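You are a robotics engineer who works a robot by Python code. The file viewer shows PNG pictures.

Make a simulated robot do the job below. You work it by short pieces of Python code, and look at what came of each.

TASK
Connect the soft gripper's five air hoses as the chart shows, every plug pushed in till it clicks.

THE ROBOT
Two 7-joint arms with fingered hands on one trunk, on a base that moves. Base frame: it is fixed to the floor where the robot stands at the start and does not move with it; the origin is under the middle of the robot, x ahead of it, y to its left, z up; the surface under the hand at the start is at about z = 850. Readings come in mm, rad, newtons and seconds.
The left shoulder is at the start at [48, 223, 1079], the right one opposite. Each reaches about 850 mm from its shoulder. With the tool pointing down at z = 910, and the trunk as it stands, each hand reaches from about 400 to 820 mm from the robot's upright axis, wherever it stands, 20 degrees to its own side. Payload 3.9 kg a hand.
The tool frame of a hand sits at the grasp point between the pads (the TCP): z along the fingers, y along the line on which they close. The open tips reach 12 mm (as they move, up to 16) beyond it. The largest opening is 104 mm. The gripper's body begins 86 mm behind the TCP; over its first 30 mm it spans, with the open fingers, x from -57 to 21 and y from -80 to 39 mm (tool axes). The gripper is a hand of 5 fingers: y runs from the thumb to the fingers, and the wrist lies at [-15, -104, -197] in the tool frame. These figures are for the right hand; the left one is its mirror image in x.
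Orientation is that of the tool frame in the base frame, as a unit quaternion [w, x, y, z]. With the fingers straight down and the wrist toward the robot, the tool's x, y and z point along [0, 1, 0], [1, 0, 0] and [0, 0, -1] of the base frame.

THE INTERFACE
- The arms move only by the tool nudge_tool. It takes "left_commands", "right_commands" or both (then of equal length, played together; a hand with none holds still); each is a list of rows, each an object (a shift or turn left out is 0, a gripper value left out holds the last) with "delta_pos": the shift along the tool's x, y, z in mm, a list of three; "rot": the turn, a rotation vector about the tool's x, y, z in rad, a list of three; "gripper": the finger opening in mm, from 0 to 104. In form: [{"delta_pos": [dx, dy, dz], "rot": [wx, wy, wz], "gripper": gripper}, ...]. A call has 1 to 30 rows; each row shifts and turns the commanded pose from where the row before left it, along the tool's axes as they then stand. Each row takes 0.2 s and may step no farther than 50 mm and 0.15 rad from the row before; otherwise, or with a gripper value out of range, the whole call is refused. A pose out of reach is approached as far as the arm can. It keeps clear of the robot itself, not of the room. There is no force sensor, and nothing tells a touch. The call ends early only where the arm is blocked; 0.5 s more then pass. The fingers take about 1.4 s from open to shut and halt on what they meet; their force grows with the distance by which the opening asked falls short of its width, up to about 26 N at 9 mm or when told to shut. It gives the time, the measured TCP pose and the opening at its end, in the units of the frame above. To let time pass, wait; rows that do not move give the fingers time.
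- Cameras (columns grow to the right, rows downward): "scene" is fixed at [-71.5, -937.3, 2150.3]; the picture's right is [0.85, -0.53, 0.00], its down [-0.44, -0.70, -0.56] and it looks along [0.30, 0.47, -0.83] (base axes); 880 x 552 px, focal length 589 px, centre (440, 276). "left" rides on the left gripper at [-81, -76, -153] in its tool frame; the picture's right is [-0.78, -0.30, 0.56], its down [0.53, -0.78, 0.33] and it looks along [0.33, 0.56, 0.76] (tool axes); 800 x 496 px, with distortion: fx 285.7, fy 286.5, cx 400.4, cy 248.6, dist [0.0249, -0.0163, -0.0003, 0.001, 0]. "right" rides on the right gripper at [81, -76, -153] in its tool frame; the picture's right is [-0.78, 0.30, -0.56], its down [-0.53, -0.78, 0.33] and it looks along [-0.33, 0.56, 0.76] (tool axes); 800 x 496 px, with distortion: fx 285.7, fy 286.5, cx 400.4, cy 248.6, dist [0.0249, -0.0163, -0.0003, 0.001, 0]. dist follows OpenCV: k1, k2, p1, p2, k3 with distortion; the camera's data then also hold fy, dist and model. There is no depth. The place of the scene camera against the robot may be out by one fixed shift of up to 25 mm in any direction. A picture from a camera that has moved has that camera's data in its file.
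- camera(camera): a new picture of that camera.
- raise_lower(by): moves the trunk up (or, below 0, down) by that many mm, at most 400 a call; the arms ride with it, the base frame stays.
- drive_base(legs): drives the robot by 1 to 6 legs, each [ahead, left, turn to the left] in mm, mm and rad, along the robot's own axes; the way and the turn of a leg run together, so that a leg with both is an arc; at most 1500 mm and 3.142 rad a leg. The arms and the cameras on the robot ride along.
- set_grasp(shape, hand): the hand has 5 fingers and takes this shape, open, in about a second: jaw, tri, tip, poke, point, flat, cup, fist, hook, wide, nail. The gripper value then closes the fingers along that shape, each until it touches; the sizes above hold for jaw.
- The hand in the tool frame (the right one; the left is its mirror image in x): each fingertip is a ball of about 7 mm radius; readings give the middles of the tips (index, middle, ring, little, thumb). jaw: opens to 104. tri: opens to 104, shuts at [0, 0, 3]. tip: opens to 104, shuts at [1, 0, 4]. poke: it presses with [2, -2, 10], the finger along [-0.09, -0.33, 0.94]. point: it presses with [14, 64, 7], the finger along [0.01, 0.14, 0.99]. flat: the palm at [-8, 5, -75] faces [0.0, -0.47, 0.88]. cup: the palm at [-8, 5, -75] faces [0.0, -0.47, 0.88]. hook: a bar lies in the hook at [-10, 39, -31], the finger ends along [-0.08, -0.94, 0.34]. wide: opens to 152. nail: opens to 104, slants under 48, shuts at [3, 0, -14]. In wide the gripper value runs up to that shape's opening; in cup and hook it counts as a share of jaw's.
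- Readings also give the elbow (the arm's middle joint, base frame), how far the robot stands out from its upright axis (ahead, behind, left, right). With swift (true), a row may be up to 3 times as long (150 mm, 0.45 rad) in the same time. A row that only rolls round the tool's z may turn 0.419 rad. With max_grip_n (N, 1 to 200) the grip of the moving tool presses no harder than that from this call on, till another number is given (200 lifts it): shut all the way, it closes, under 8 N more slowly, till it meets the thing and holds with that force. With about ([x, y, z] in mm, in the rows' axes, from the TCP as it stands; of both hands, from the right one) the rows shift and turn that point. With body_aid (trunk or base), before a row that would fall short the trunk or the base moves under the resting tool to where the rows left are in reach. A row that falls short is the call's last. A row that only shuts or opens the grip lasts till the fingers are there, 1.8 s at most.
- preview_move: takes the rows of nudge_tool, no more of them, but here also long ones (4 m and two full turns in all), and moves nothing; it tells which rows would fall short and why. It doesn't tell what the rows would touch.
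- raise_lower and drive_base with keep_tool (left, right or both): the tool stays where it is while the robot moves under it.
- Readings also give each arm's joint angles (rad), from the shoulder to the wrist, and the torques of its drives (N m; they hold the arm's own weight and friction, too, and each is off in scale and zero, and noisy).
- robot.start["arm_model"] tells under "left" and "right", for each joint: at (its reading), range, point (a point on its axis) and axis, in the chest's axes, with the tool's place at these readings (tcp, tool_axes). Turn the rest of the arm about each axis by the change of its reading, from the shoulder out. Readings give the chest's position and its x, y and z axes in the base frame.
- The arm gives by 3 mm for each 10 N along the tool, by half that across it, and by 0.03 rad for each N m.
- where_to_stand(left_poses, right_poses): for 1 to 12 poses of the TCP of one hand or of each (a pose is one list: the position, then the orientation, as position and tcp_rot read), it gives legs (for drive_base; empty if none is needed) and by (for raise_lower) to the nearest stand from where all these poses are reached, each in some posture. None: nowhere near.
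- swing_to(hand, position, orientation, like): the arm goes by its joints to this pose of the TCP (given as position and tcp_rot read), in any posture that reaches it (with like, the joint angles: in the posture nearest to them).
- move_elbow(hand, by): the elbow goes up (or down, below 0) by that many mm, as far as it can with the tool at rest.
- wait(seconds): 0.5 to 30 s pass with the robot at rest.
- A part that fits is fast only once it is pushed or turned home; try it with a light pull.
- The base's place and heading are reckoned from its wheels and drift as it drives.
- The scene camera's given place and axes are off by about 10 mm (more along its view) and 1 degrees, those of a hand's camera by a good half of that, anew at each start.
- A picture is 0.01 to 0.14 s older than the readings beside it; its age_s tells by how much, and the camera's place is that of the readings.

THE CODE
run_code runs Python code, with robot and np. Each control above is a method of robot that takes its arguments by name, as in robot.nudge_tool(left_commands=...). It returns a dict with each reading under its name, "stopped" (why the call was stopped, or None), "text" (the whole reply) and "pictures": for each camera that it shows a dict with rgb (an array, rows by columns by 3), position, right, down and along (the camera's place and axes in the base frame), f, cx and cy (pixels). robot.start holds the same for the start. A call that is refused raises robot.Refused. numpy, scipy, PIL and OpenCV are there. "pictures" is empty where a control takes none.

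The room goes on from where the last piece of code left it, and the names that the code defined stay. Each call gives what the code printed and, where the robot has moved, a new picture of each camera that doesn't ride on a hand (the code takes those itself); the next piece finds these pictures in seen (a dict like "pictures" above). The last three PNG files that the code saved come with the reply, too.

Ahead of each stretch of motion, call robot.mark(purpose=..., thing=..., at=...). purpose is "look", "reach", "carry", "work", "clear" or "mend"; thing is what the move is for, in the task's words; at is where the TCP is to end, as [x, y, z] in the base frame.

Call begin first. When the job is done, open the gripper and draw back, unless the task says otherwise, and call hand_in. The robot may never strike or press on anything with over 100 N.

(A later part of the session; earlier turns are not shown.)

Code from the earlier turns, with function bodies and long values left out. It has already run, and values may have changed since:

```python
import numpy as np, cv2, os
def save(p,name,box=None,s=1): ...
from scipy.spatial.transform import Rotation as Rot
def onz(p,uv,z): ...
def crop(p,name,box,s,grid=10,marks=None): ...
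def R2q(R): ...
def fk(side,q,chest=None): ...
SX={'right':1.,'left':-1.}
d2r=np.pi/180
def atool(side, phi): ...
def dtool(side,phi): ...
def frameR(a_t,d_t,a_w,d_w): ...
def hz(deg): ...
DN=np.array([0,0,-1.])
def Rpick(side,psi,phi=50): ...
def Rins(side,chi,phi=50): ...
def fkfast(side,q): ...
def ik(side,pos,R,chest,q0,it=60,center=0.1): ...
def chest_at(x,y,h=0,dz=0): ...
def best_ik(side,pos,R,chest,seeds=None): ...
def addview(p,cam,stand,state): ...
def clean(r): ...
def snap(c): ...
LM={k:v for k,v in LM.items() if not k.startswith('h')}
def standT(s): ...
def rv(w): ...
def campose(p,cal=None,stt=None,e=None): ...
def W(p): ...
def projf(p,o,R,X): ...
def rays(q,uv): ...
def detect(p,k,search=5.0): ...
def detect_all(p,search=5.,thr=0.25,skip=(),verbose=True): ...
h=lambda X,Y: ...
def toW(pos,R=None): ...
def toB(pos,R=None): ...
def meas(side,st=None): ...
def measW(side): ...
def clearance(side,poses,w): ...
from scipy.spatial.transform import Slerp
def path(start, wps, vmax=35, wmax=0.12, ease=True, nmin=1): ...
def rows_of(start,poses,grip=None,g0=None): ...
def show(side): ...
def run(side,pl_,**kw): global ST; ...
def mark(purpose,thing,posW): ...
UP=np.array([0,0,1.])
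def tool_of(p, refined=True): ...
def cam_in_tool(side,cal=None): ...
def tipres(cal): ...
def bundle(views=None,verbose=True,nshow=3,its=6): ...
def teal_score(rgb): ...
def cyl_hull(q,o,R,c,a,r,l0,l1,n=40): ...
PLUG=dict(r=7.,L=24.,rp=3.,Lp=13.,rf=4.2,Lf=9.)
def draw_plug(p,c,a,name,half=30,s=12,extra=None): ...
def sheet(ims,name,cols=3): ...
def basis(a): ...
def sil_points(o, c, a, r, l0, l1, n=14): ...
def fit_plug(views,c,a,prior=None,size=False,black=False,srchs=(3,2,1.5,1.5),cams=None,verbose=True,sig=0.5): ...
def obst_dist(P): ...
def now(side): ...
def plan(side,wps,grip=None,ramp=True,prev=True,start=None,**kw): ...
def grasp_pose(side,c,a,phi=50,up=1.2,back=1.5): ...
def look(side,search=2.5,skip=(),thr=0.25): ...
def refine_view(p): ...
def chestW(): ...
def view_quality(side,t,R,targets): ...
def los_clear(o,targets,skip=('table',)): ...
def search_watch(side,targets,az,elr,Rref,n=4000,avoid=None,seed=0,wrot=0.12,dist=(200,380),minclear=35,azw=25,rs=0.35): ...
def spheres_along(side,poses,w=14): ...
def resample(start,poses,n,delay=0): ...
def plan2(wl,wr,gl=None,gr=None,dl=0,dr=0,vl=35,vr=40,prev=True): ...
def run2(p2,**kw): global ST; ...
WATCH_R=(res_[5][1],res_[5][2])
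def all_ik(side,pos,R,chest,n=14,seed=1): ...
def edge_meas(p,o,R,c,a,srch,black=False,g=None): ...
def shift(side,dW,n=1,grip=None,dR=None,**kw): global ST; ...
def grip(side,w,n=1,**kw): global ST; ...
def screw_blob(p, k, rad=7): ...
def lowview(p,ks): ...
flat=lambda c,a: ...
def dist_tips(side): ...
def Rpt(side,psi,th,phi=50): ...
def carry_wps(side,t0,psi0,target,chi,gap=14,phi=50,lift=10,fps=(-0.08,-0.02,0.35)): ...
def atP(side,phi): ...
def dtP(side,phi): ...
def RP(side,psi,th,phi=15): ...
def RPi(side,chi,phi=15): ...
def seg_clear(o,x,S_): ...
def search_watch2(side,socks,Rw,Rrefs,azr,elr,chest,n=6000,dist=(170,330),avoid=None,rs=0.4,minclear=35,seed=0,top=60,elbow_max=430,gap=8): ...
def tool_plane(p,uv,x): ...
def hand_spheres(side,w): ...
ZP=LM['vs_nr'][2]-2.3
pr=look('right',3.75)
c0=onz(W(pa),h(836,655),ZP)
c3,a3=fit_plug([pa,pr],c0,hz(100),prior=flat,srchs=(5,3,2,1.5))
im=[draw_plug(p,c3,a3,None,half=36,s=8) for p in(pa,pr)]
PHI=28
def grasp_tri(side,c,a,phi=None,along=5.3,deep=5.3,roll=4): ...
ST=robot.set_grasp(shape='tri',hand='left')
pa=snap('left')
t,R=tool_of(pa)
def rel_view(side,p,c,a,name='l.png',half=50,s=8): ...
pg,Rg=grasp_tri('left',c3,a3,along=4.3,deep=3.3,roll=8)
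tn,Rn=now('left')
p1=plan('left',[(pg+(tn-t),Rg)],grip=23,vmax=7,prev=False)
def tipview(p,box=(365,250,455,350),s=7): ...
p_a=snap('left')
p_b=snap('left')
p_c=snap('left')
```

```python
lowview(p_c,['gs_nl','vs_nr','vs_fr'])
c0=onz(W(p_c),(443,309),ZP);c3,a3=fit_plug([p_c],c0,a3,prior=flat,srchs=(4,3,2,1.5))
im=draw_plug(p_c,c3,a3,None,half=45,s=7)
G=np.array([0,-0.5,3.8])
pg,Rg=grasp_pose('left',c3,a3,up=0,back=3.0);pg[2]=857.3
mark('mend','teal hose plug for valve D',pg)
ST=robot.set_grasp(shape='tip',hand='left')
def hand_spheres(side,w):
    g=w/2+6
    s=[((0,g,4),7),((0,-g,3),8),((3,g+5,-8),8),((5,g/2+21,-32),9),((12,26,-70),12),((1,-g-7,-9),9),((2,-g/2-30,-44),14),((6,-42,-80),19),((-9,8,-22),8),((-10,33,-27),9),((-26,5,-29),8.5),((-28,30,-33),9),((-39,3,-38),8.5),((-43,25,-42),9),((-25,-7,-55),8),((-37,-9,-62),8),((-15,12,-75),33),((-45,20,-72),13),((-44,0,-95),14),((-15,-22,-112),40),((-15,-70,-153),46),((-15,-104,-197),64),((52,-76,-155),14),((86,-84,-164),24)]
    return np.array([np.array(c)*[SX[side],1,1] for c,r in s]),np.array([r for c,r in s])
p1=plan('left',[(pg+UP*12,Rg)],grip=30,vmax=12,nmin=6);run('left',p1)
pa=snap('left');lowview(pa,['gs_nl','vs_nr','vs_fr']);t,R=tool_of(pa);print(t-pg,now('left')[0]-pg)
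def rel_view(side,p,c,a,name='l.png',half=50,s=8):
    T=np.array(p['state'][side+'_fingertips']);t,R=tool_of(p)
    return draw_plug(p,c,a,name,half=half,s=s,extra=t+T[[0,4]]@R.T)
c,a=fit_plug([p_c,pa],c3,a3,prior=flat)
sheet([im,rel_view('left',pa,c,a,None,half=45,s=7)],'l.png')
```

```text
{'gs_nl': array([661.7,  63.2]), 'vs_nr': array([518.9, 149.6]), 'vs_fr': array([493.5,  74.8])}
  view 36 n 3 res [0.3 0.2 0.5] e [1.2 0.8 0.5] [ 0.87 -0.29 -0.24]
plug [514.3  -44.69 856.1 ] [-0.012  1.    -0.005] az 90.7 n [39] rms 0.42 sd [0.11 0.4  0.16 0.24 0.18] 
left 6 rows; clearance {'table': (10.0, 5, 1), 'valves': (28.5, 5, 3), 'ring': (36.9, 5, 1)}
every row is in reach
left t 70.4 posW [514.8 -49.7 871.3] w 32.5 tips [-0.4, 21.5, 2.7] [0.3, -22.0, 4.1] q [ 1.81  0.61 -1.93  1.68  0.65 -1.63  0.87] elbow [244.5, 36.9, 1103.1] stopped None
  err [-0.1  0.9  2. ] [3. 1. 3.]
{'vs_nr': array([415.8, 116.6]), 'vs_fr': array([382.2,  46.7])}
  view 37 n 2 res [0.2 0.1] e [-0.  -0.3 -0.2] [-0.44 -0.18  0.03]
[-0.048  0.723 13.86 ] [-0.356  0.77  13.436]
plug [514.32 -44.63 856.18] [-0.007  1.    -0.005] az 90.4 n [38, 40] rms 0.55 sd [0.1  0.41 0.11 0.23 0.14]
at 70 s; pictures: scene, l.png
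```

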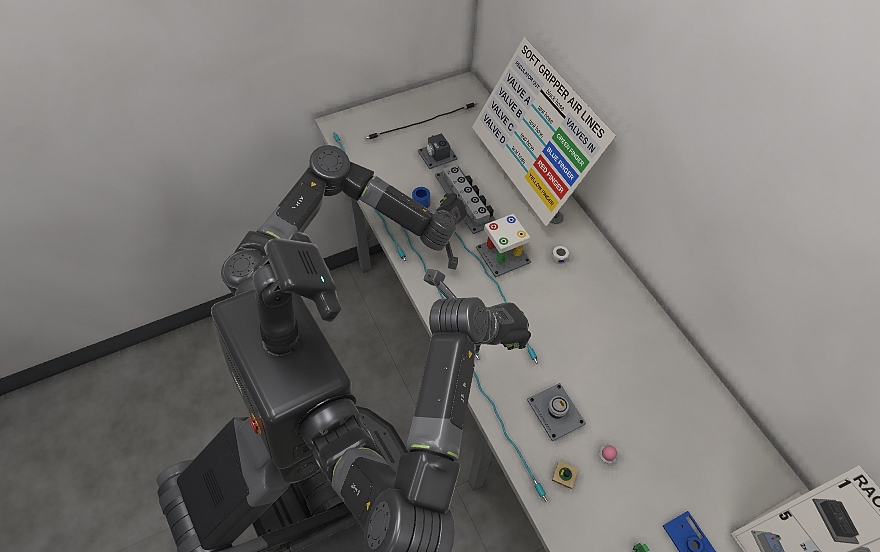

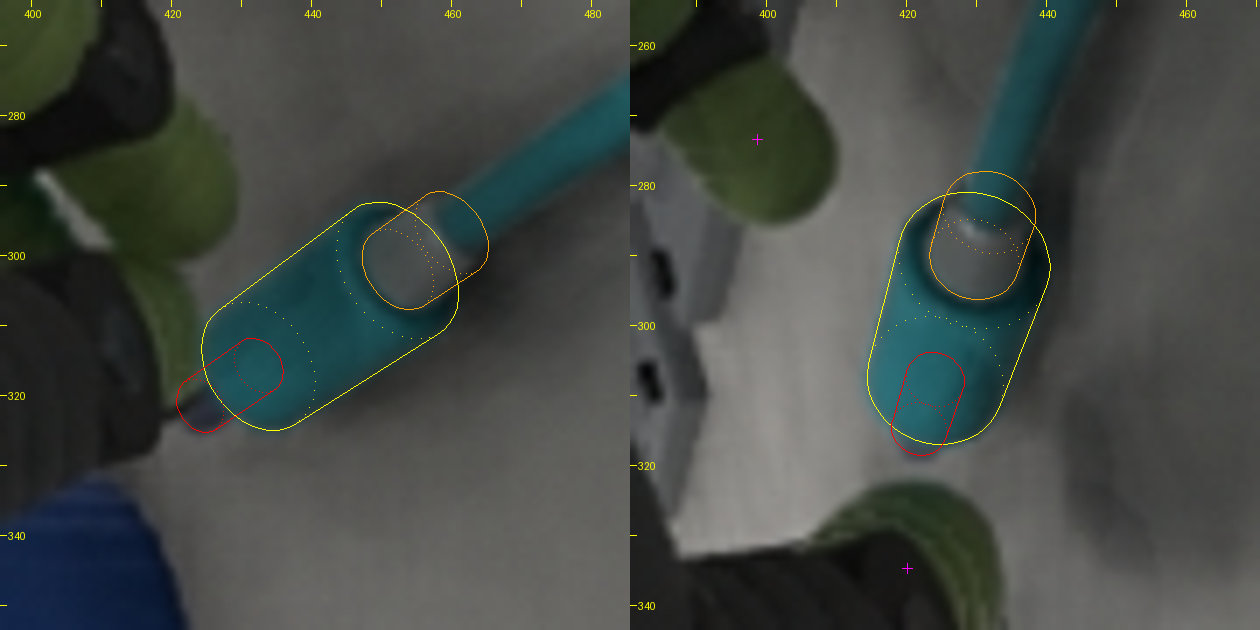

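```python
shift('left',[0,-0.5,-12.5],3)
p_a=snap('left')
grip('left',0,n=6,max_grip_n=5);p_b=snap('left')
mark('carry','teal hose plug to valve D',LM['D']+UP*40)
shift('left',[0,0,28],4);p_c=snap('left')
def tipview(p,box=(365,250,455,350),s=7):
    sd=p['cam'];o,R=cam_in_tool(sd);T=np.array(p['state'][sd+'_fingertips'])
    if sd=='right': box=(800-box[2],box[1],800-box[0],box[3])
    return crop(p,None,box,s,marks=projf(p,o,R,np.r_[T[[0,4]],[T[[0,4]].mean(0)]])[0])
sheet([tipview(p) for p in (p_a,p_b,p_c)],'l.png')
```

```text
left t 71.6 posW [513.2 -50.9 860. ] w 30.6 tips [0.0, 21.8, 4.4] [0.5, -22.1, 3.5] q [ 1.81  0.6  -1.96  1.67  0.65 -1.62  0.9 ] elbow [250.4, 35.4, 1099.4] stopped None
  moved [  0.5   -0.91 -10.21] turn [-1. -4.  2.] now [515.  -50.7 860.5] tq [14.43, -1.46, 5.14, -0.95, -0.48, 0.15, 0.17]
left t 73.3 posW [515.3 -51.5 860.6] w 8.5 tips [-1.0, 11.9, 3.8] [0.0, -12.9, 2.7] q [ 1.81  0.6  -1.96  1.67  0.65 -1.62  0.9 ] elbow [250.4, 35.4, 1099.4] stopped None
left t 74.6 posW [513.7 -50.5 885.8] w 7.4 tips [-0.5, 11.0, 5.2] [0.2, -14.3, 3.0] q [ 1.85  0.62 -1.93  1.69  0.68 -1.64  0.85] elbow [247.7, 37.5, 1111.5] stopped None
  moved [-2.65  1.65 26.2 ] turn [-1.  9.  1.] now [513.8 -49.6 886.3] tq [16.76, -0.42, 6.04, -1.19, -1.03, -0.24, 0.06]
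at 75 s; pictures: scene, l.png
```

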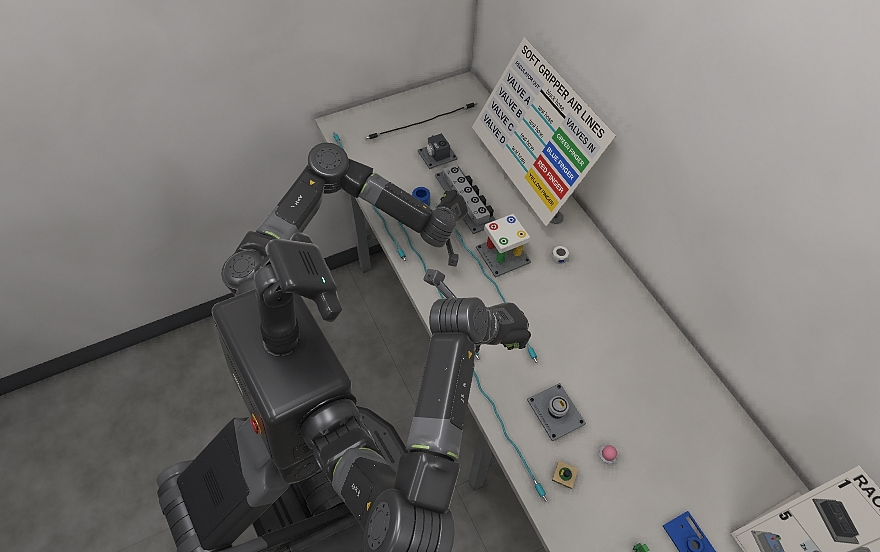

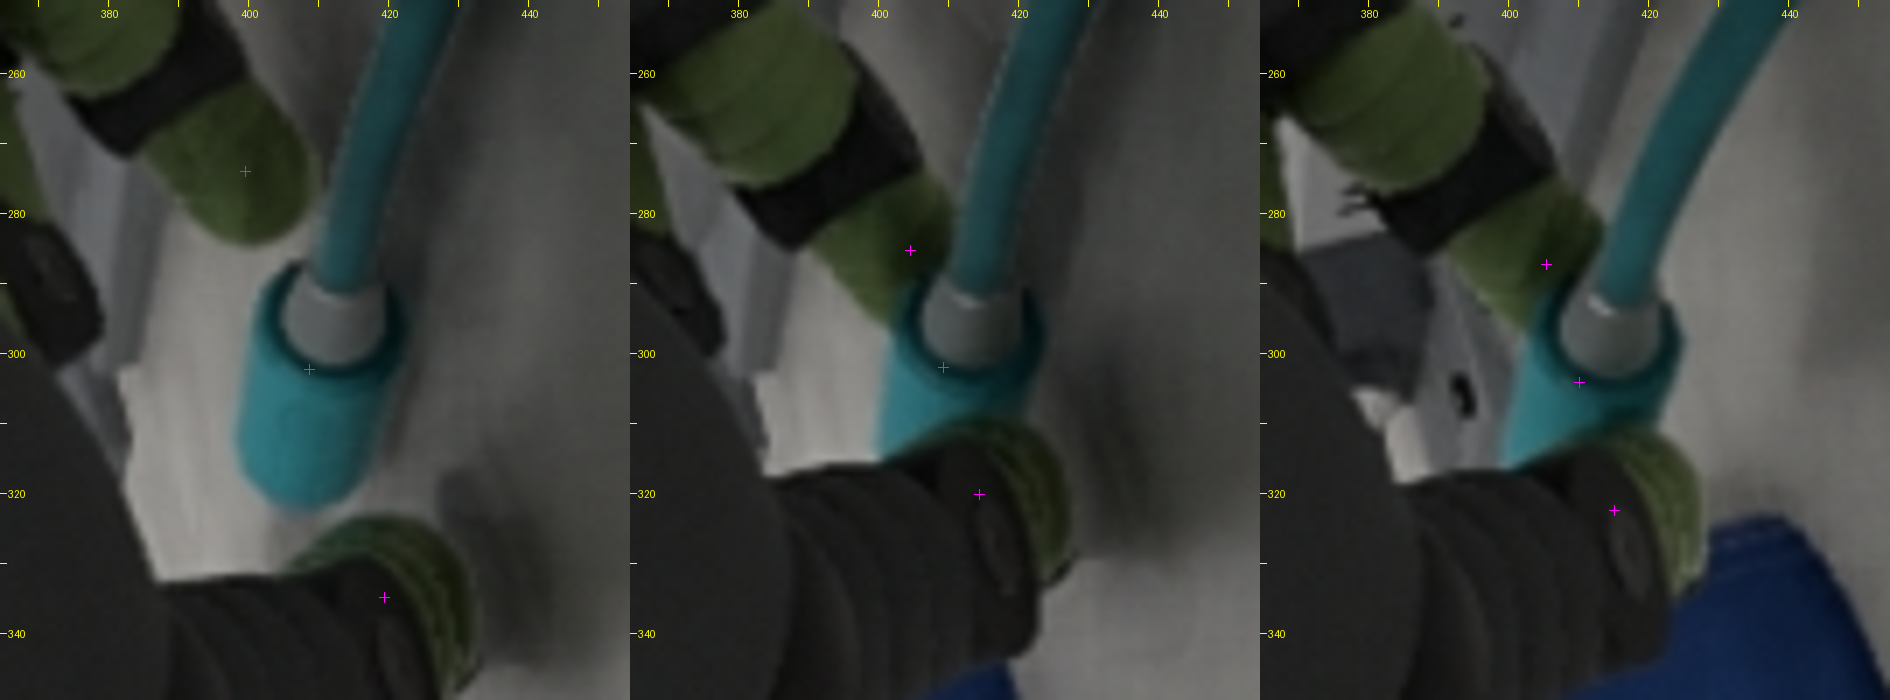

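```python
tL,RL=now('left')
wp=[(tL+[-4,-3,8],Rpt('left',112,10)),(tL+[-6,-8,24],Rpt('left',135,35))]
pc=plan('left',wp,vmax=20,wmax=0.1);run('left',pc);print(dist_tips('left'))
p_d=snap('left');save(p_d,'s.png',None,2)
sheet([tipview(p) for p in (p_c,p_d)],'l.png')
```

```text
left 12 rows; clearance {'table': (27.7, 0, 1), 'valves': (36.1, 0, 9), 'stand': (19.7, 5, 23), 'ring': (37.1, 0, 1)}
every row is in reach
left t 77.5 posW [507.8 -59.1 912. ] w 8.3 tips [-0.5, 11.0, 5.2] [-1.1, -13.5, 3.2] q [ 1.78  0.64 -1.6   1.48  0.97 -1.83  1.44] elbow [245.2, 46.9, 1098.0] stopped None
  err [ 0.  -1.5  1.7] [ 1. -1. -0.]
24.6
at 78 s; pictures: scene, s.png, l.png
```

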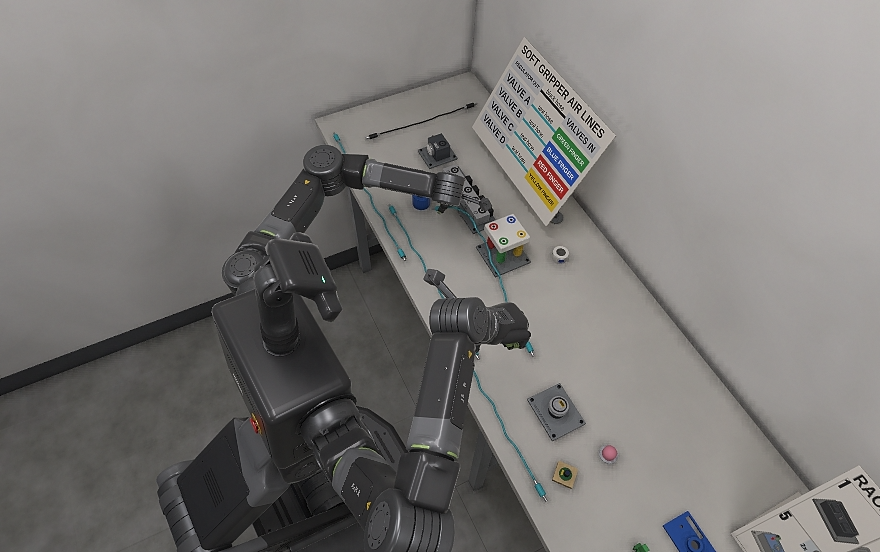

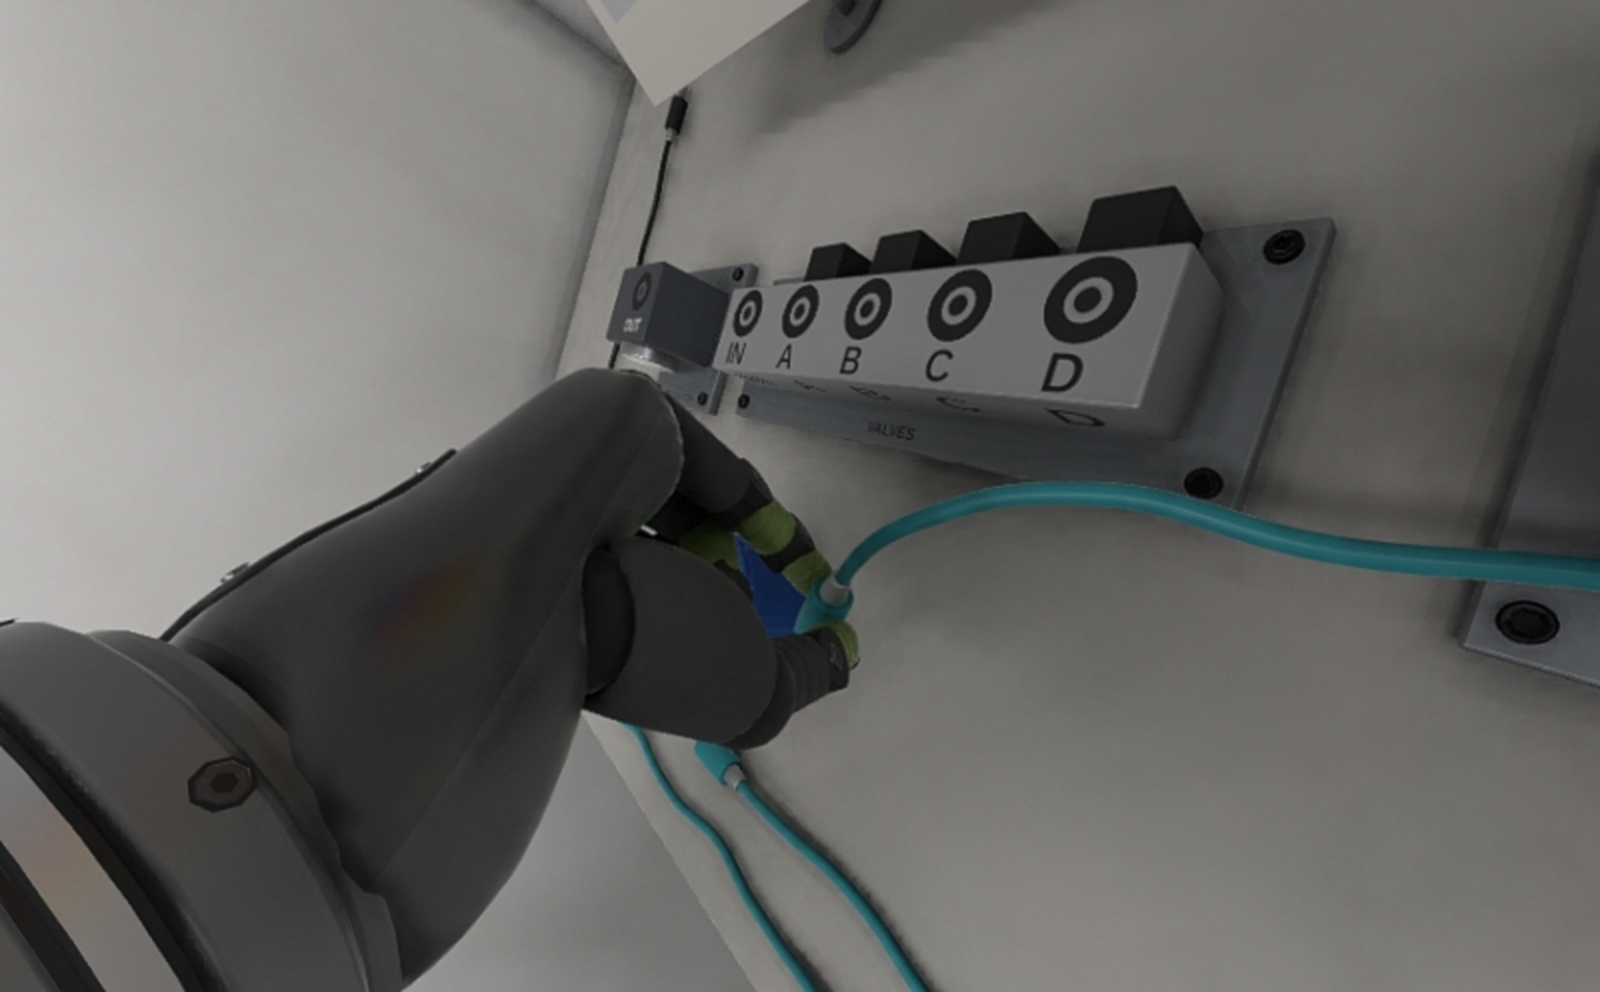

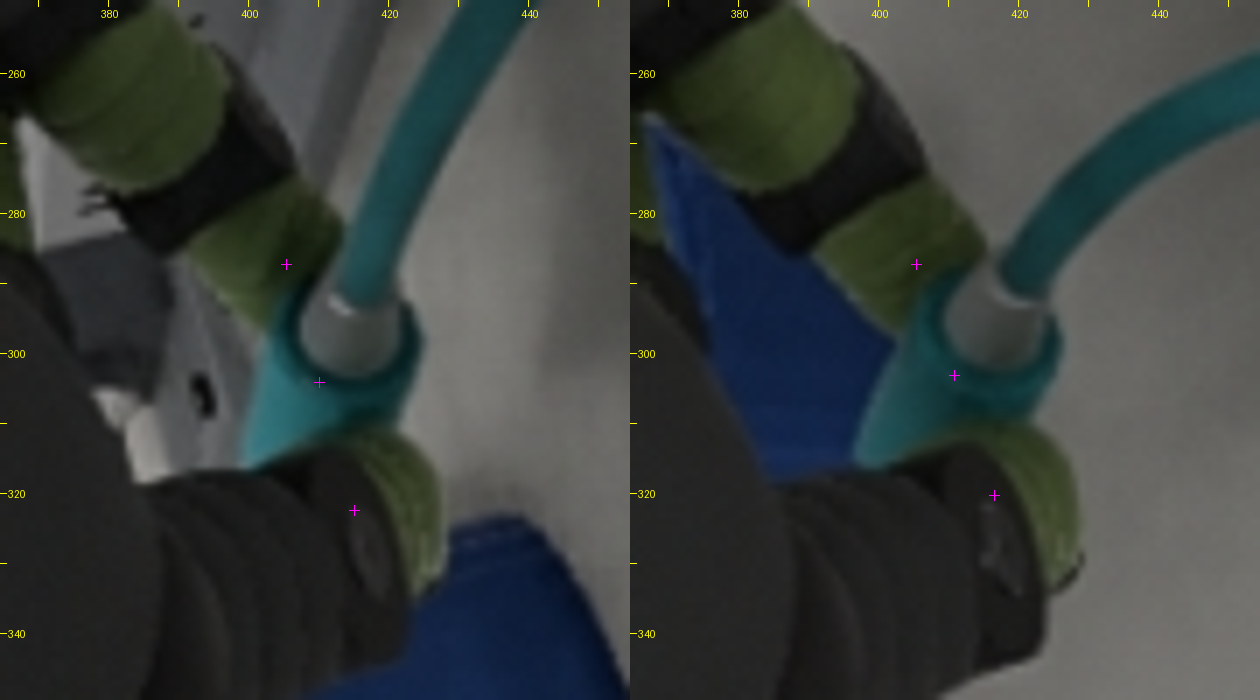

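```python
def inhand(p,phi0=40,c0=None,verbose=True):
    sd=p['cam'];T=np.array(p['state'][sd+'_fingertips']);m=T[[0,4]].mean(0);cam=[cam_in_tool(sd)]
    a0=atool(sd,phi0);c0=m+a0*3 if c0 is None else c0
    def pr(c,a):
        x=c+a*((m-c)@a);return [(x[1]-m[1])/0.5,a[1]/0.06,((c-m)@a-3)/4]
    c,a=fit_plug([p],c0,a0,prior=pr,cams=cam,srchs=(4,3,2,1.5),verbose=False)
    if verbose: print('in hand c',c.round(1),'a',a.round(3),'phi',round(np.degrees(np.arctan2(a[2],-SX[sd]*a[0])),1),'along',round((c-m)@a,1),'out',round((c-m)@np.cross([0,-SX[sd],0],a)*-1,1))
    return c,a
def draw_tool(p,c,a,half=45,s=7):
    t,R=tool_of(p);return draw_plug(p,t+R@c,R@a,None,half=half,s=s)
ci,ai=inhand(p_d);im1=draw_tool(p_d,ci,ai)
tL,RL=now('left')
wp=[(tL+[0,-3,14],Rpt('left',148,62)),(tL+[8,-8,26],Rpt('left',152,95))]
pc=plan('left',wp,vmax=20,wmax=0.1);run('left',pc,max_grip_n=10);print(dist_tips('left'))
p_e=look('left',3.75);refine_view(p_e);save(p_e,'s.png',None,2)
ci,ai=inhand(p_e)
sheet([im1,tipview(p_e),draw_tool(p_e,ci,ai)],'l.png')
```

```text
in hand c [ 3.2 -1.3  7.8] a [0.798 0.007 0.603] phi 37.1 along 5.4 out 0.5
left 13 rows; clearance {'ring': (35.7, 12, 13)}
every row is in reach
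left t 81.1 posW [515.1 -65.8 938. ] w 8.0 tips [-0.5, 11.0, 5.2] [0.1, -13.8, 3.4] q [ 1.53  1.06 -1.4   2.02  0.56 -1.36  2.39] elbow [143.5, 141.1, 1051.7] stopped None
  err [-0.3 -0.   2.4] [1. 3. 1.]
24.9
42 left OUT:0.11(-1.4,1.6) IN:0.03(-1.4,1.5) A:0.03(-1.4,1.5) B:0.03(-1.4,1.5) D:0.03(-1.3,1.4) red:0.04(-1.2,1.2) blue:0.04(-1.2,1.2) vs_nr:0.10(-1.3,1.3) rs_nl:0.30(-1.7,0.9) rs_nr:0.22(-1.5,1.8) rs_fr:0.29(-1.4,1.5) gs_nl:0.09(-1.2,1.3) vs_fl:0.02(-1.3,-1.7) vs_fr:0.18(-1.4,1.4)
  view 42 n 14 res [0.2 0.2 0.5 0.5 0.2 0.5 0.9 0.1 0.8 0.6 0.1 0.4 5.6 0.1] e [0.5 0.5 0.2] [1.85 0.34 0.4 ]
in hand c [ 2.3 -1.3  7.8] a [0.873 0.021 0.488] phi 29.2 along 3.9 out 1.9
at 81 s; pictures: scene, s.png, l.png
```

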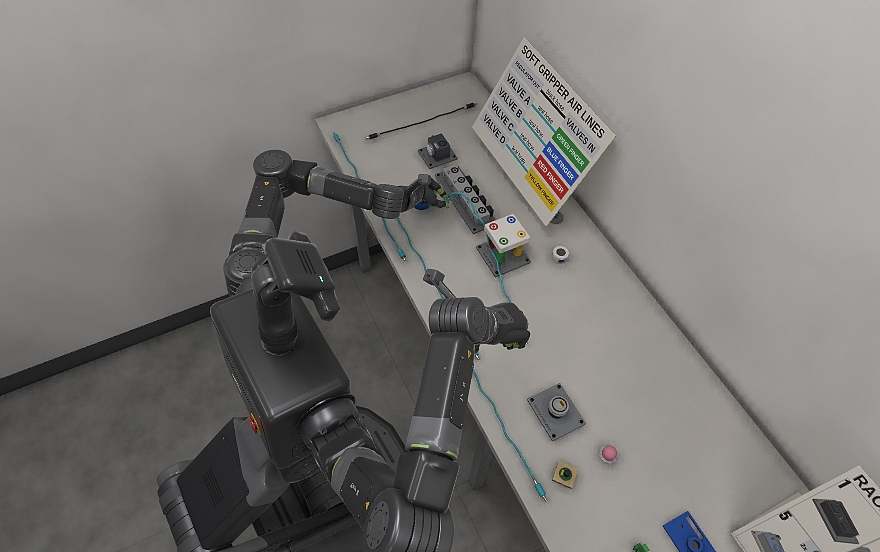

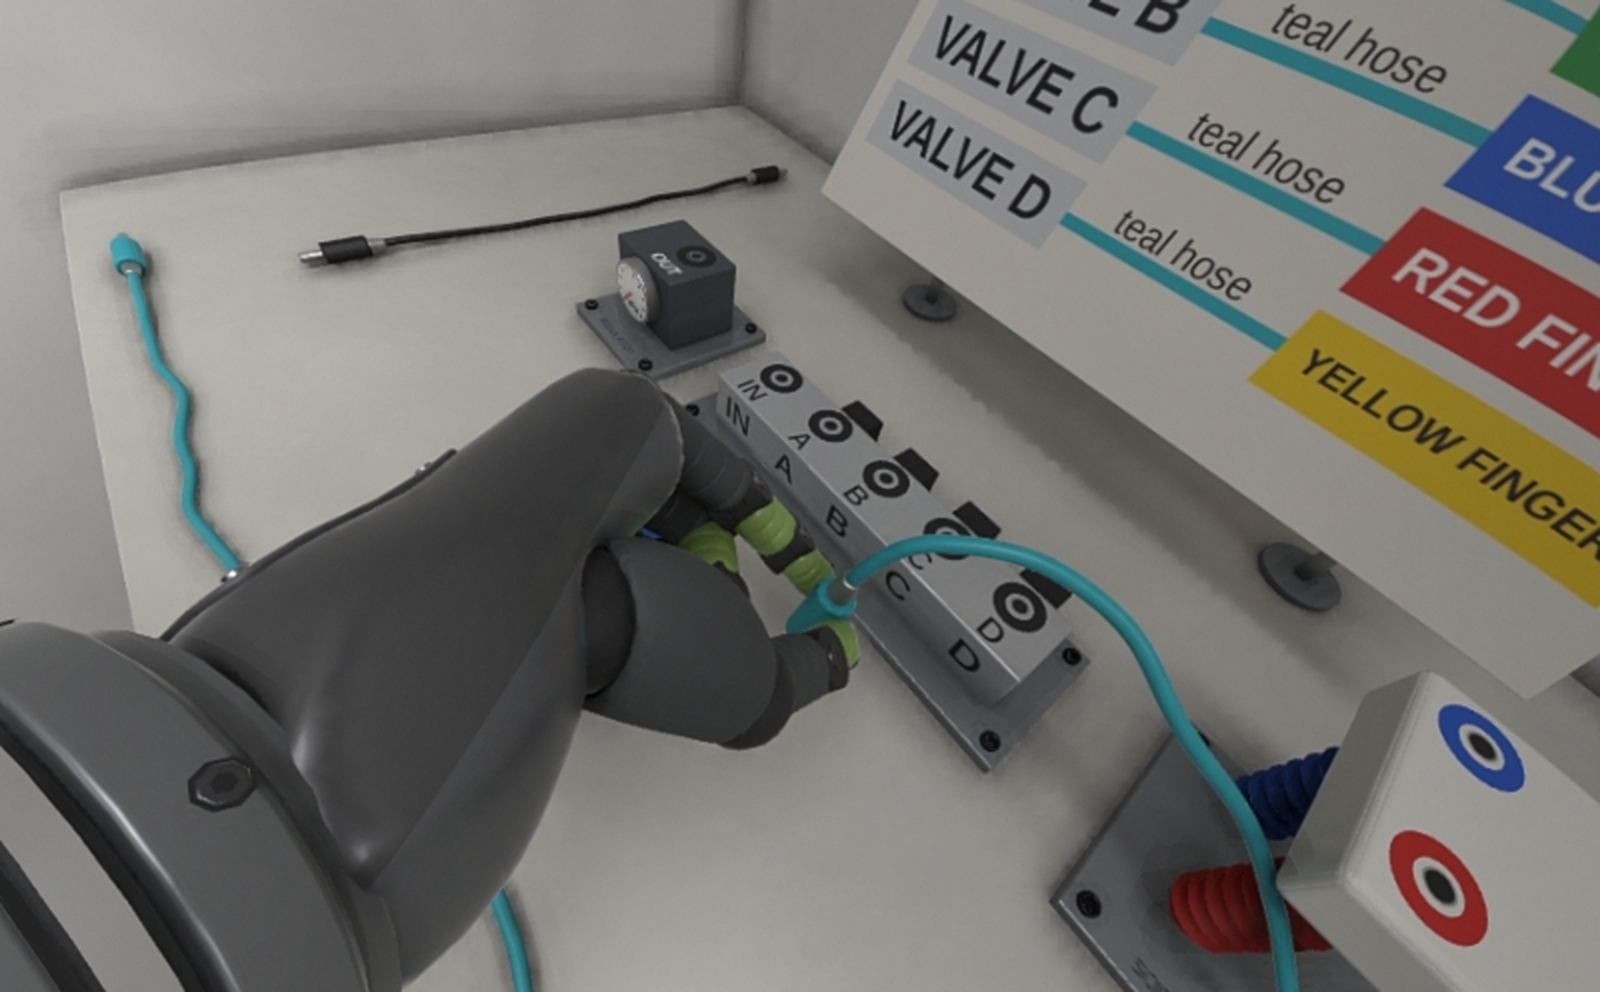

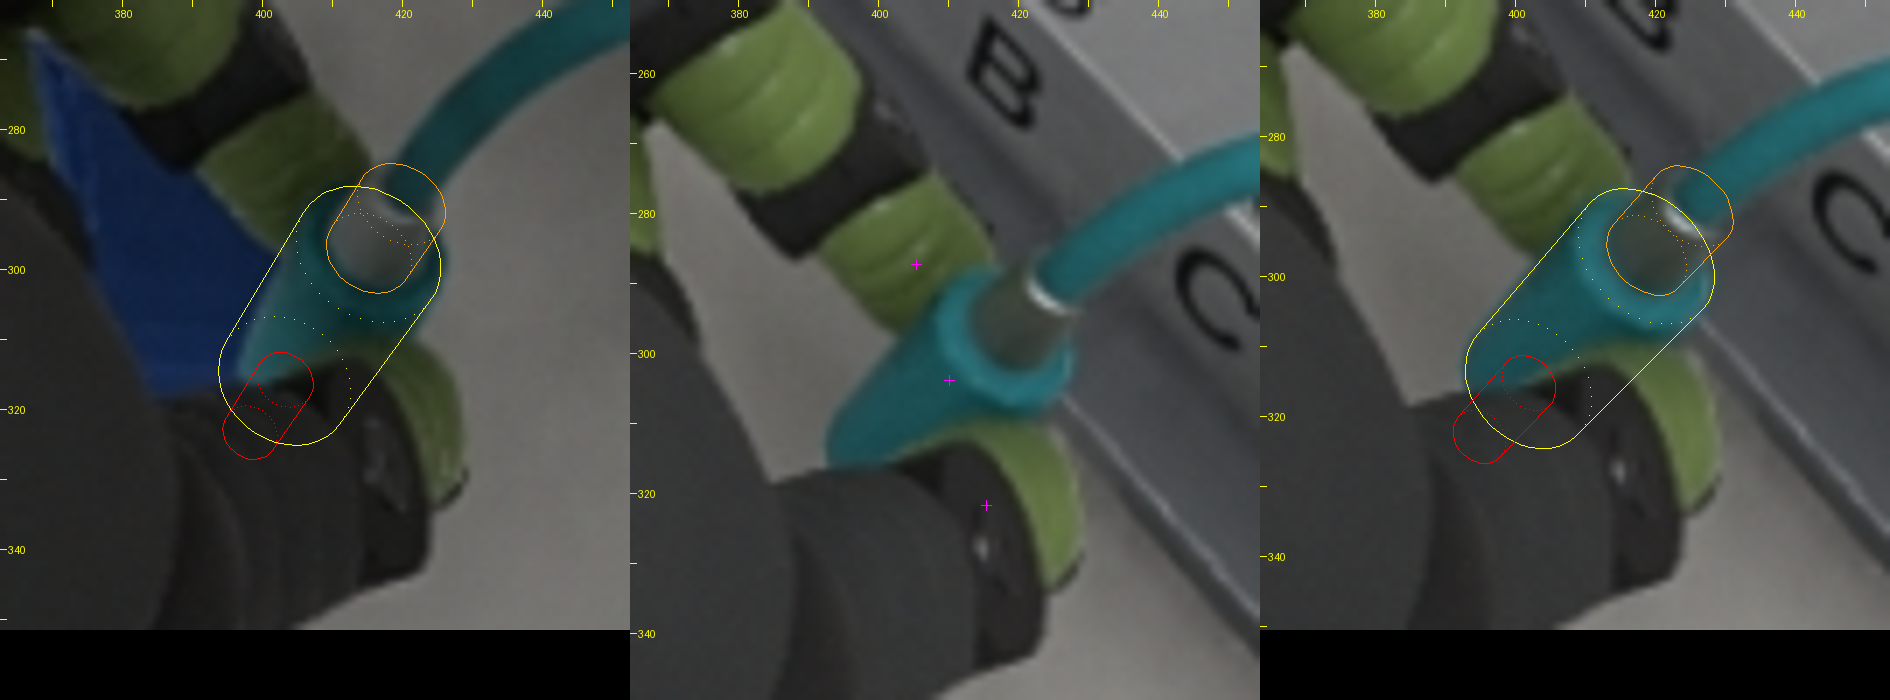

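```python
def R_upright(side,ai,chi):
    # tool orientation that points the held plug straight down, heading chi
    d=np.cross([0,1.,0],ai);d*=np.sign(d[2]) if abs(d[2])>1e-6 else 1
    return frameR(ai,d,DN,hz(chi))
def hover_pose(side,ci,ai,sock,chi,gap):
    R=R_upright(side,ai,chi);return LM[sock]+UP*(gap+PLUG['Lp']+PLUG['L']/2)-R@ci,R
hv=hover_pose('left',ci,ai,'D',-28,14);print(hv[0],clearance('left',[(hv[0]-UP*26,hv[1])],14))
tL,RL=now('left')
pc=plan('left',[((tL+hv[0])/2+UP*6,Slerp([0,1],Rot.from_matrix([RL,hv[1]]))(0.5).as_matrix()),hv],vmax=20);run('left',pc)
p_f=look('left',3.75,skip=('vs_fl',));refine_view(p_f);save(p_f,'s.png',None,2)
ci,ai=inhand(p_f,30);sheet([tipview(p_f),draw_tool(p_f,ci,ai)],'l.png')
GT=np.array([0,-1,5.])
Rw=Rins('left',-28,30)
av=spheres_along('left',[(LM[k]+UP*z,Rw) for k in 'DCB' for z in(18,60)],20)
av=(np.r_[av[0],[LM['D']+[0,-y,z] for y in(0,40,80) for z in (60,100)]],np.r_[av[1],[10]*6])
good=search_watch2('right','DCB',Rw,[rv(np.array([0,-0.45,0]))@Rpick('right',-90,0),Rins('right',85),Rins('right',110,60),WATCH_R[1]],(-150,-60),(15,55),chestW(),avoid=av,n=4000,dist=(200,380),top=40)
```

```text
[ 603.378 -110.812  933.905] {'table': (32.0, 0, 13), 'valves': (2.0, 0, 11)}
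left 7 rows; clearance {'valves': (25.5, 6, 13), 'ring': (36.4, 0, 13)}
every row is in reach
left t 83.1 posW [ 604.5 -113.2  934.9] w 8.0 tips [-0.5, 11.0, 5.2] [-0.7, -13.1, 3.5] q [ 1.44  0.85 -1.4   1.76  0.29 -1.14  2.64] elbow [192.7, 96.0, 1022.0] stopped None
  err [ 1.2 -2.3  1. ] [-5. -1. -4.]
43 left OUT:0.10(-1.6,-1.6) IN:0.04(-1.4,-0.6) blue:0.04(-2.3,1.8) vs_nl:0.20(-0.9,-0.5) vs_nr:0.06(-1.2,0.9) vs_fr:0.09(-1.7,0.9) gs_fl:0.13(-1.8,1.2)
  view 43 n 7 res [0.4 0.2 0.1 0.5 0.2 0.5 0.1] e [ 1.1 -0.  -1.3] [ 1.36 -0.33 -0.65]
in hand c [ 3.8 -1.1  9. ] a [ 0.881 -0.039  0.471] phi 28.1 along 6.1 out 2.0
0 t [ 623. -259. 1064.] z [ 0.7   0.61 -0.36] mm/px,el [ 0.81 24.27] camaz -125 [ 443. -315. 1045.] clr 68 los 4 av 69 q [ 1.2  0.2 -0.9  1.3  0.  -0.1  0.8] [ 266. -622.  942.]
1 t [ 560. -355.  931.] z [ 0.38  0.28 -0.88] mm/px,el [ 0.84 23.38] camaz -127 [ 416. -331. 1052.] clr 51 los 4 av 118 q [ 1.3  0.4 -1.1  1.7  0.4 -1.1  1.2] [ 259. -693.  972.]
2 t [ 505. -331.  927.] z [ 0.53  0.15 -0.83] mm/px,el [ 0.85 19.16] camaz -142 [ 354. -274. 1026.] clr 37 los 7 av 69 q [ 1.2  0.3 -1.2  1.9  0.  -1.5  1.4] [ 260. -658.  946.]
3 t [ 595. -212. 1061.] z [ 0.86  0.39 -0.32] mm/px,el [ 0.88 18.68] camaz -131 [ 428. -283. 1007.] clr 72 los 6 av 47 q [ 1.4  0.2 -1.2  1.4 -0.1 -0.2  0.6] [ 286. -627. 1000.]
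4 t [ 595. -308. 1054.] z [ 0.76  0.24 -0.6 ] mm/px,el [ 0.9  25.87] camaz -130 [ 406. -320. 1068.] clr 72 los 4 av 110 q [ 1.4  0.4 -1.1  1.6  0.2 -0.7  0.7] [ 275. -678. 1007.]
5 t [ 587. -256. 1040.] z [ 0.79 -0.1  -0.6 ] mm/px,el [ 0.92 25.7 ] camaz -139 [ 398. -260. 1049.] clr 62 los 3 av 52 q [ 1.7  0.2 -1.4  1.5  0.4 -1.   0.3] [ 298. -611. 1069.]
6 t [ 579. -348.  998.] z [ 0.64  0.33 -0.7 ] mm/px,el [ 0.92 22.87] camaz -128 [ 399. -343. 1057.] clr 55 los 5 av 132 q [ 1.3  0.4 -1.1  1.7  0.2 -0.9  1. ] [ 251. -701.  962.]
29
at 83 s; pictures: scene, s.png, l.png
```

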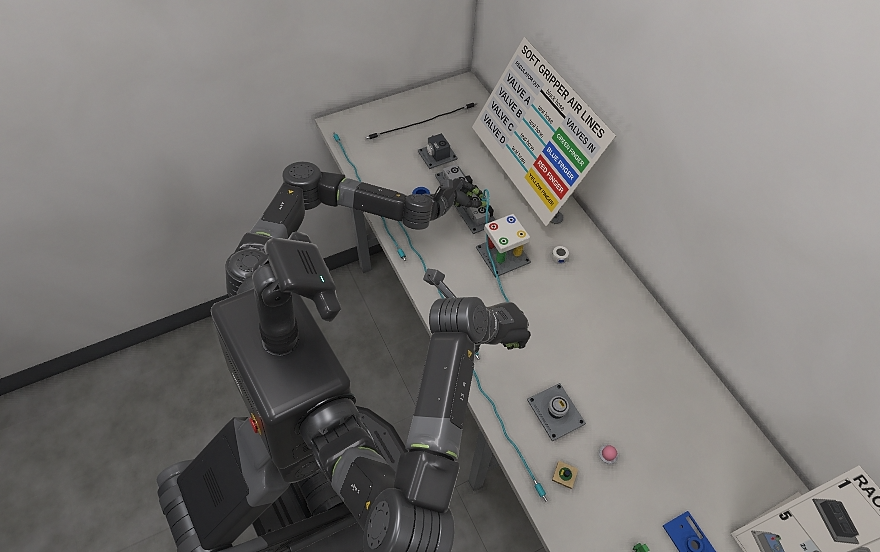

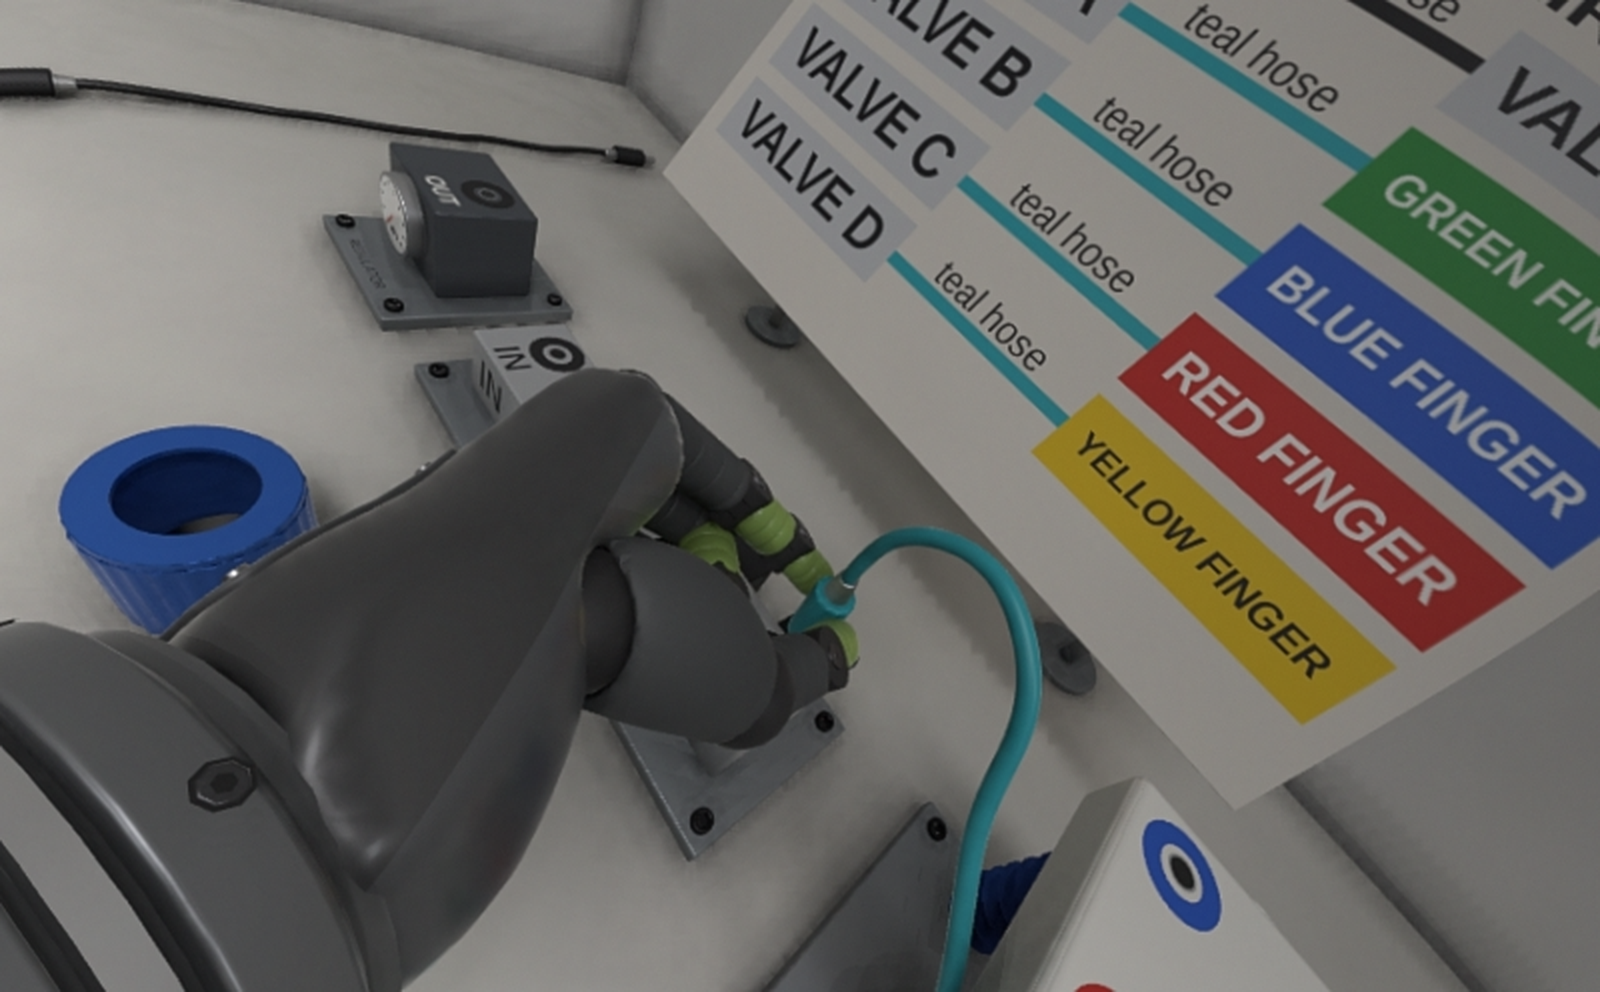

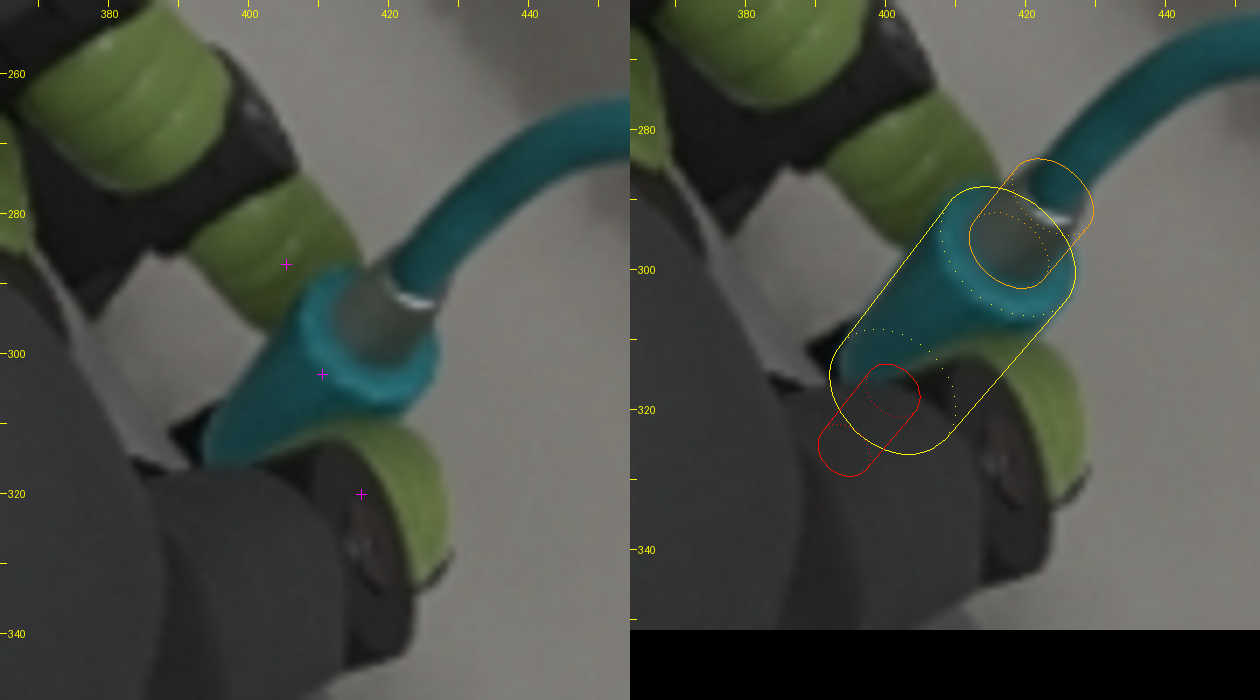

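```python
hose=np.array([LM['D']+[0,0,100],LM['D']+[10,-40,120],[585,-190,990],[545,-215,940],[530,-260,880],[515,-320,855]])
av=spheres_along('left',[(LM[k]+UP*z,Rw) for k in 'DCB' for z in(18,60)],20);av=(np.r_[av[0],hose],np.r_[av[1],[20]*len(hose)])
good=search_watch2('right','DCB',Rw,[g[2] for g in good],(-142,-130),(15,26),chestW(),avoid=av,n=2500,dist=(230,340),top=40,rs=0.2)
```

```text
0 t [ 638. -262. 1029.] z [ 0.85  0.06 -0.52] mm/px,el [ 0.66 22.54] camaz -131 [ 449. -262. 1016.] clr 45 los 5 av 56 q [ 1.5  0.2 -1.3  1.3 -0.  -0.7  0.7] [ 291. -613. 1017.]
1 t [ 617. -239. 1054.] z [ 0.95  0.08 -0.29] mm/px,el [ 0.68 17.82] camaz -134 [ 437. -256.  994.] clr 65 los 6 av 49 q [ 1.5  0.2 -1.3  1.4 -0.3 -0.6  0.7] [ 290. -613. 1008.]
2 t [ 617. -263. 1033.] z [ 0.86  0.02 -0.51] mm/px,el [ 0.69 22.32] camaz -135 [ 428. -255. 1019.] clr 50 los 5 av 46 q [ 1.5  0.2 -1.3  1.5 -0.  -0.8  0.7] [ 291. -618. 1017.]
3 t [ 636. -231. 1042.] z [ 0.87  0.08 -0.48] mm/px,el [ 0.71 24.34] camaz -133 [ 448. -249. 1021.] clr 60 los 4 av 45 q [ 1.5  0.1 -1.3  1.3  0.1 -0.6  0.5] [ 296. -596. 1035.]
4 t [ 635. -255. 1020.] z [ 0.85  0.1  -0.52] mm/px,el [ 0.71 20.87] camaz -131 [ 446. -263. 1008.] clr 36 los 5 av 55 q [ 1.5  0.2 -1.3  1.3  0.  -0.6  0.7] [ 290. -614. 1010.]
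5 t [ 634. -245. 1050.] z [ 0.9   0.04 -0.43] mm/px,el [ 0.71 22.89] camaz -131 [ 448. -264. 1018.] clr 69 los 4 av 60 q [ 1.6  0.2 -1.3  1.3  0.1 -0.6  0.5] [ 295. -608. 1038.]
6 t [ 606. -280. 1025.] z [ 0.85  0.12 -0.52] mm/px,el [ 0.71 20.76] camaz -135 [ 417. -268. 1017.] clr 39 los 6 av 57 q [ 1.4  0.3 -1.2  1.5 -0.2 -0.8  0.9] [ 280. -638.  987.]
267
at 83 s; pictures: none, as the robot has not moved
```

```python
WR=(good[0][1]+[-8,-6,6],good[0][2]);SB=(WR[0]+[-40,-190,70],WR[1])
qw=ik('right',*SB,chestW(),good[0][-1])[0];q0=np.array(ST['right_joint angles'])
ps_=[fk('right',q0+(qw-q0)*u,chestW())[:2] for u in np.linspace(0,1,21)]
print(qw,np.array([p for p,R in ps_])[::4].round(0),clearance('right',ps_,104))
mark('look','pin over valve D',WR[0])
pB,RB=toB(*SB)
ST=robot.swing_to(hand='right',position=[float(v) for v in pB],orientation=R2q(RB),like=[float(v) for v in qw]);show('right')
p1=plan('right',[WR],grip=28,vmax=40);run('right',p1);show('left')
pr=look('right',5);refine_view(pr);pl=look('left',3.75,skip=('vs_fl',));refine_view(pl)
save(pr,'r.png',None,2);sheet([tipview(p_f),tipview(pl)],'l.png')
```

```text
[ 1.58   0.757 -1.2    1.795  0.429 -0.639  0.465] [[ 300. -572. 1176.]
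 [ 351. -718. 1192.]
 [ 405. -800. 1142.]
 [ 486. -774. 1084.]
 [ 565. -646. 1072.]
 [ 590. -458. 1105.]] {}
right t 88.3 posW [ 590.6 -458.3 1104.5] w 104.4 tips [-0.3, 57.4, 1.8] [0.7, -59.6, 2.5] q [ 1.95  0.8  -1.69  1.8   0.23 -0.55  0.95] elbow [205.6, -802.3, 1137.0] stopped None
right 7 rows; clearance {}
every row is in reach
right t 90.3 posW [ 629.  -263.9 1032.2] w 25.8 tips [-0.2, 19.2, 3.9] [0.3, -20.3, 2.8] q [ 1.74  0.23 -1.64  1.42  0.02 -0.73  1.05] elbow [295.6, -636.9, 1087.9] stopped None
  err [-1.1  4.1 -2.3] [-8.  1. -0.]
left t 90.3 posW [ 604.4 -113.6  934.5] w 9.1 tips [-1.1, 11.0, 4.1] [-0.3, -13.5, 2.8] q [ 1.44  0.85 -1.4   1.77  0.29 -1.15  2.63] elbow [193.3, 98.2, 1019.8] stopped None
44 right C:0.06(2.7,0.3) D:0.05(2.7,-0.0) red:0.05(3.0,-0.6) blue:0.09(3.2,-0.7) yellow:0.06(2.8,-1.0) green:0.06(2.7,-1.1)
  view 44 n 6 res [0.1 0.3 0.4 0.6 0.7 0.5] e [ 0.3  0.5 -2. ] [-0.86 -1.2  -1.71]
45 left OUT:0.10(-0.6,-1.1) IN:0.04(-0.3,-0.1) blue:0.05(-0.6,1.9) vs_nl:0.23(0.2,-0.1) vs_nr:0.06(0.2,1.1) rs_nr:0.28(0.1,-0.5) rs_fr:0.33(-0.3,-0.4) vs_fr:0.09(-0.2,1.3) gs_fl:0.15(-0.3,1.5)
  view 45 n 9 res [0.5 0.4 0.1 0.4 0.3 0.3 0.2 0.5 0.3] e [ 0.7 -0.3  0.2] [ 0.86  0.45 -1.36]
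at 90 s; pictures: scene, r.png, l.png
```

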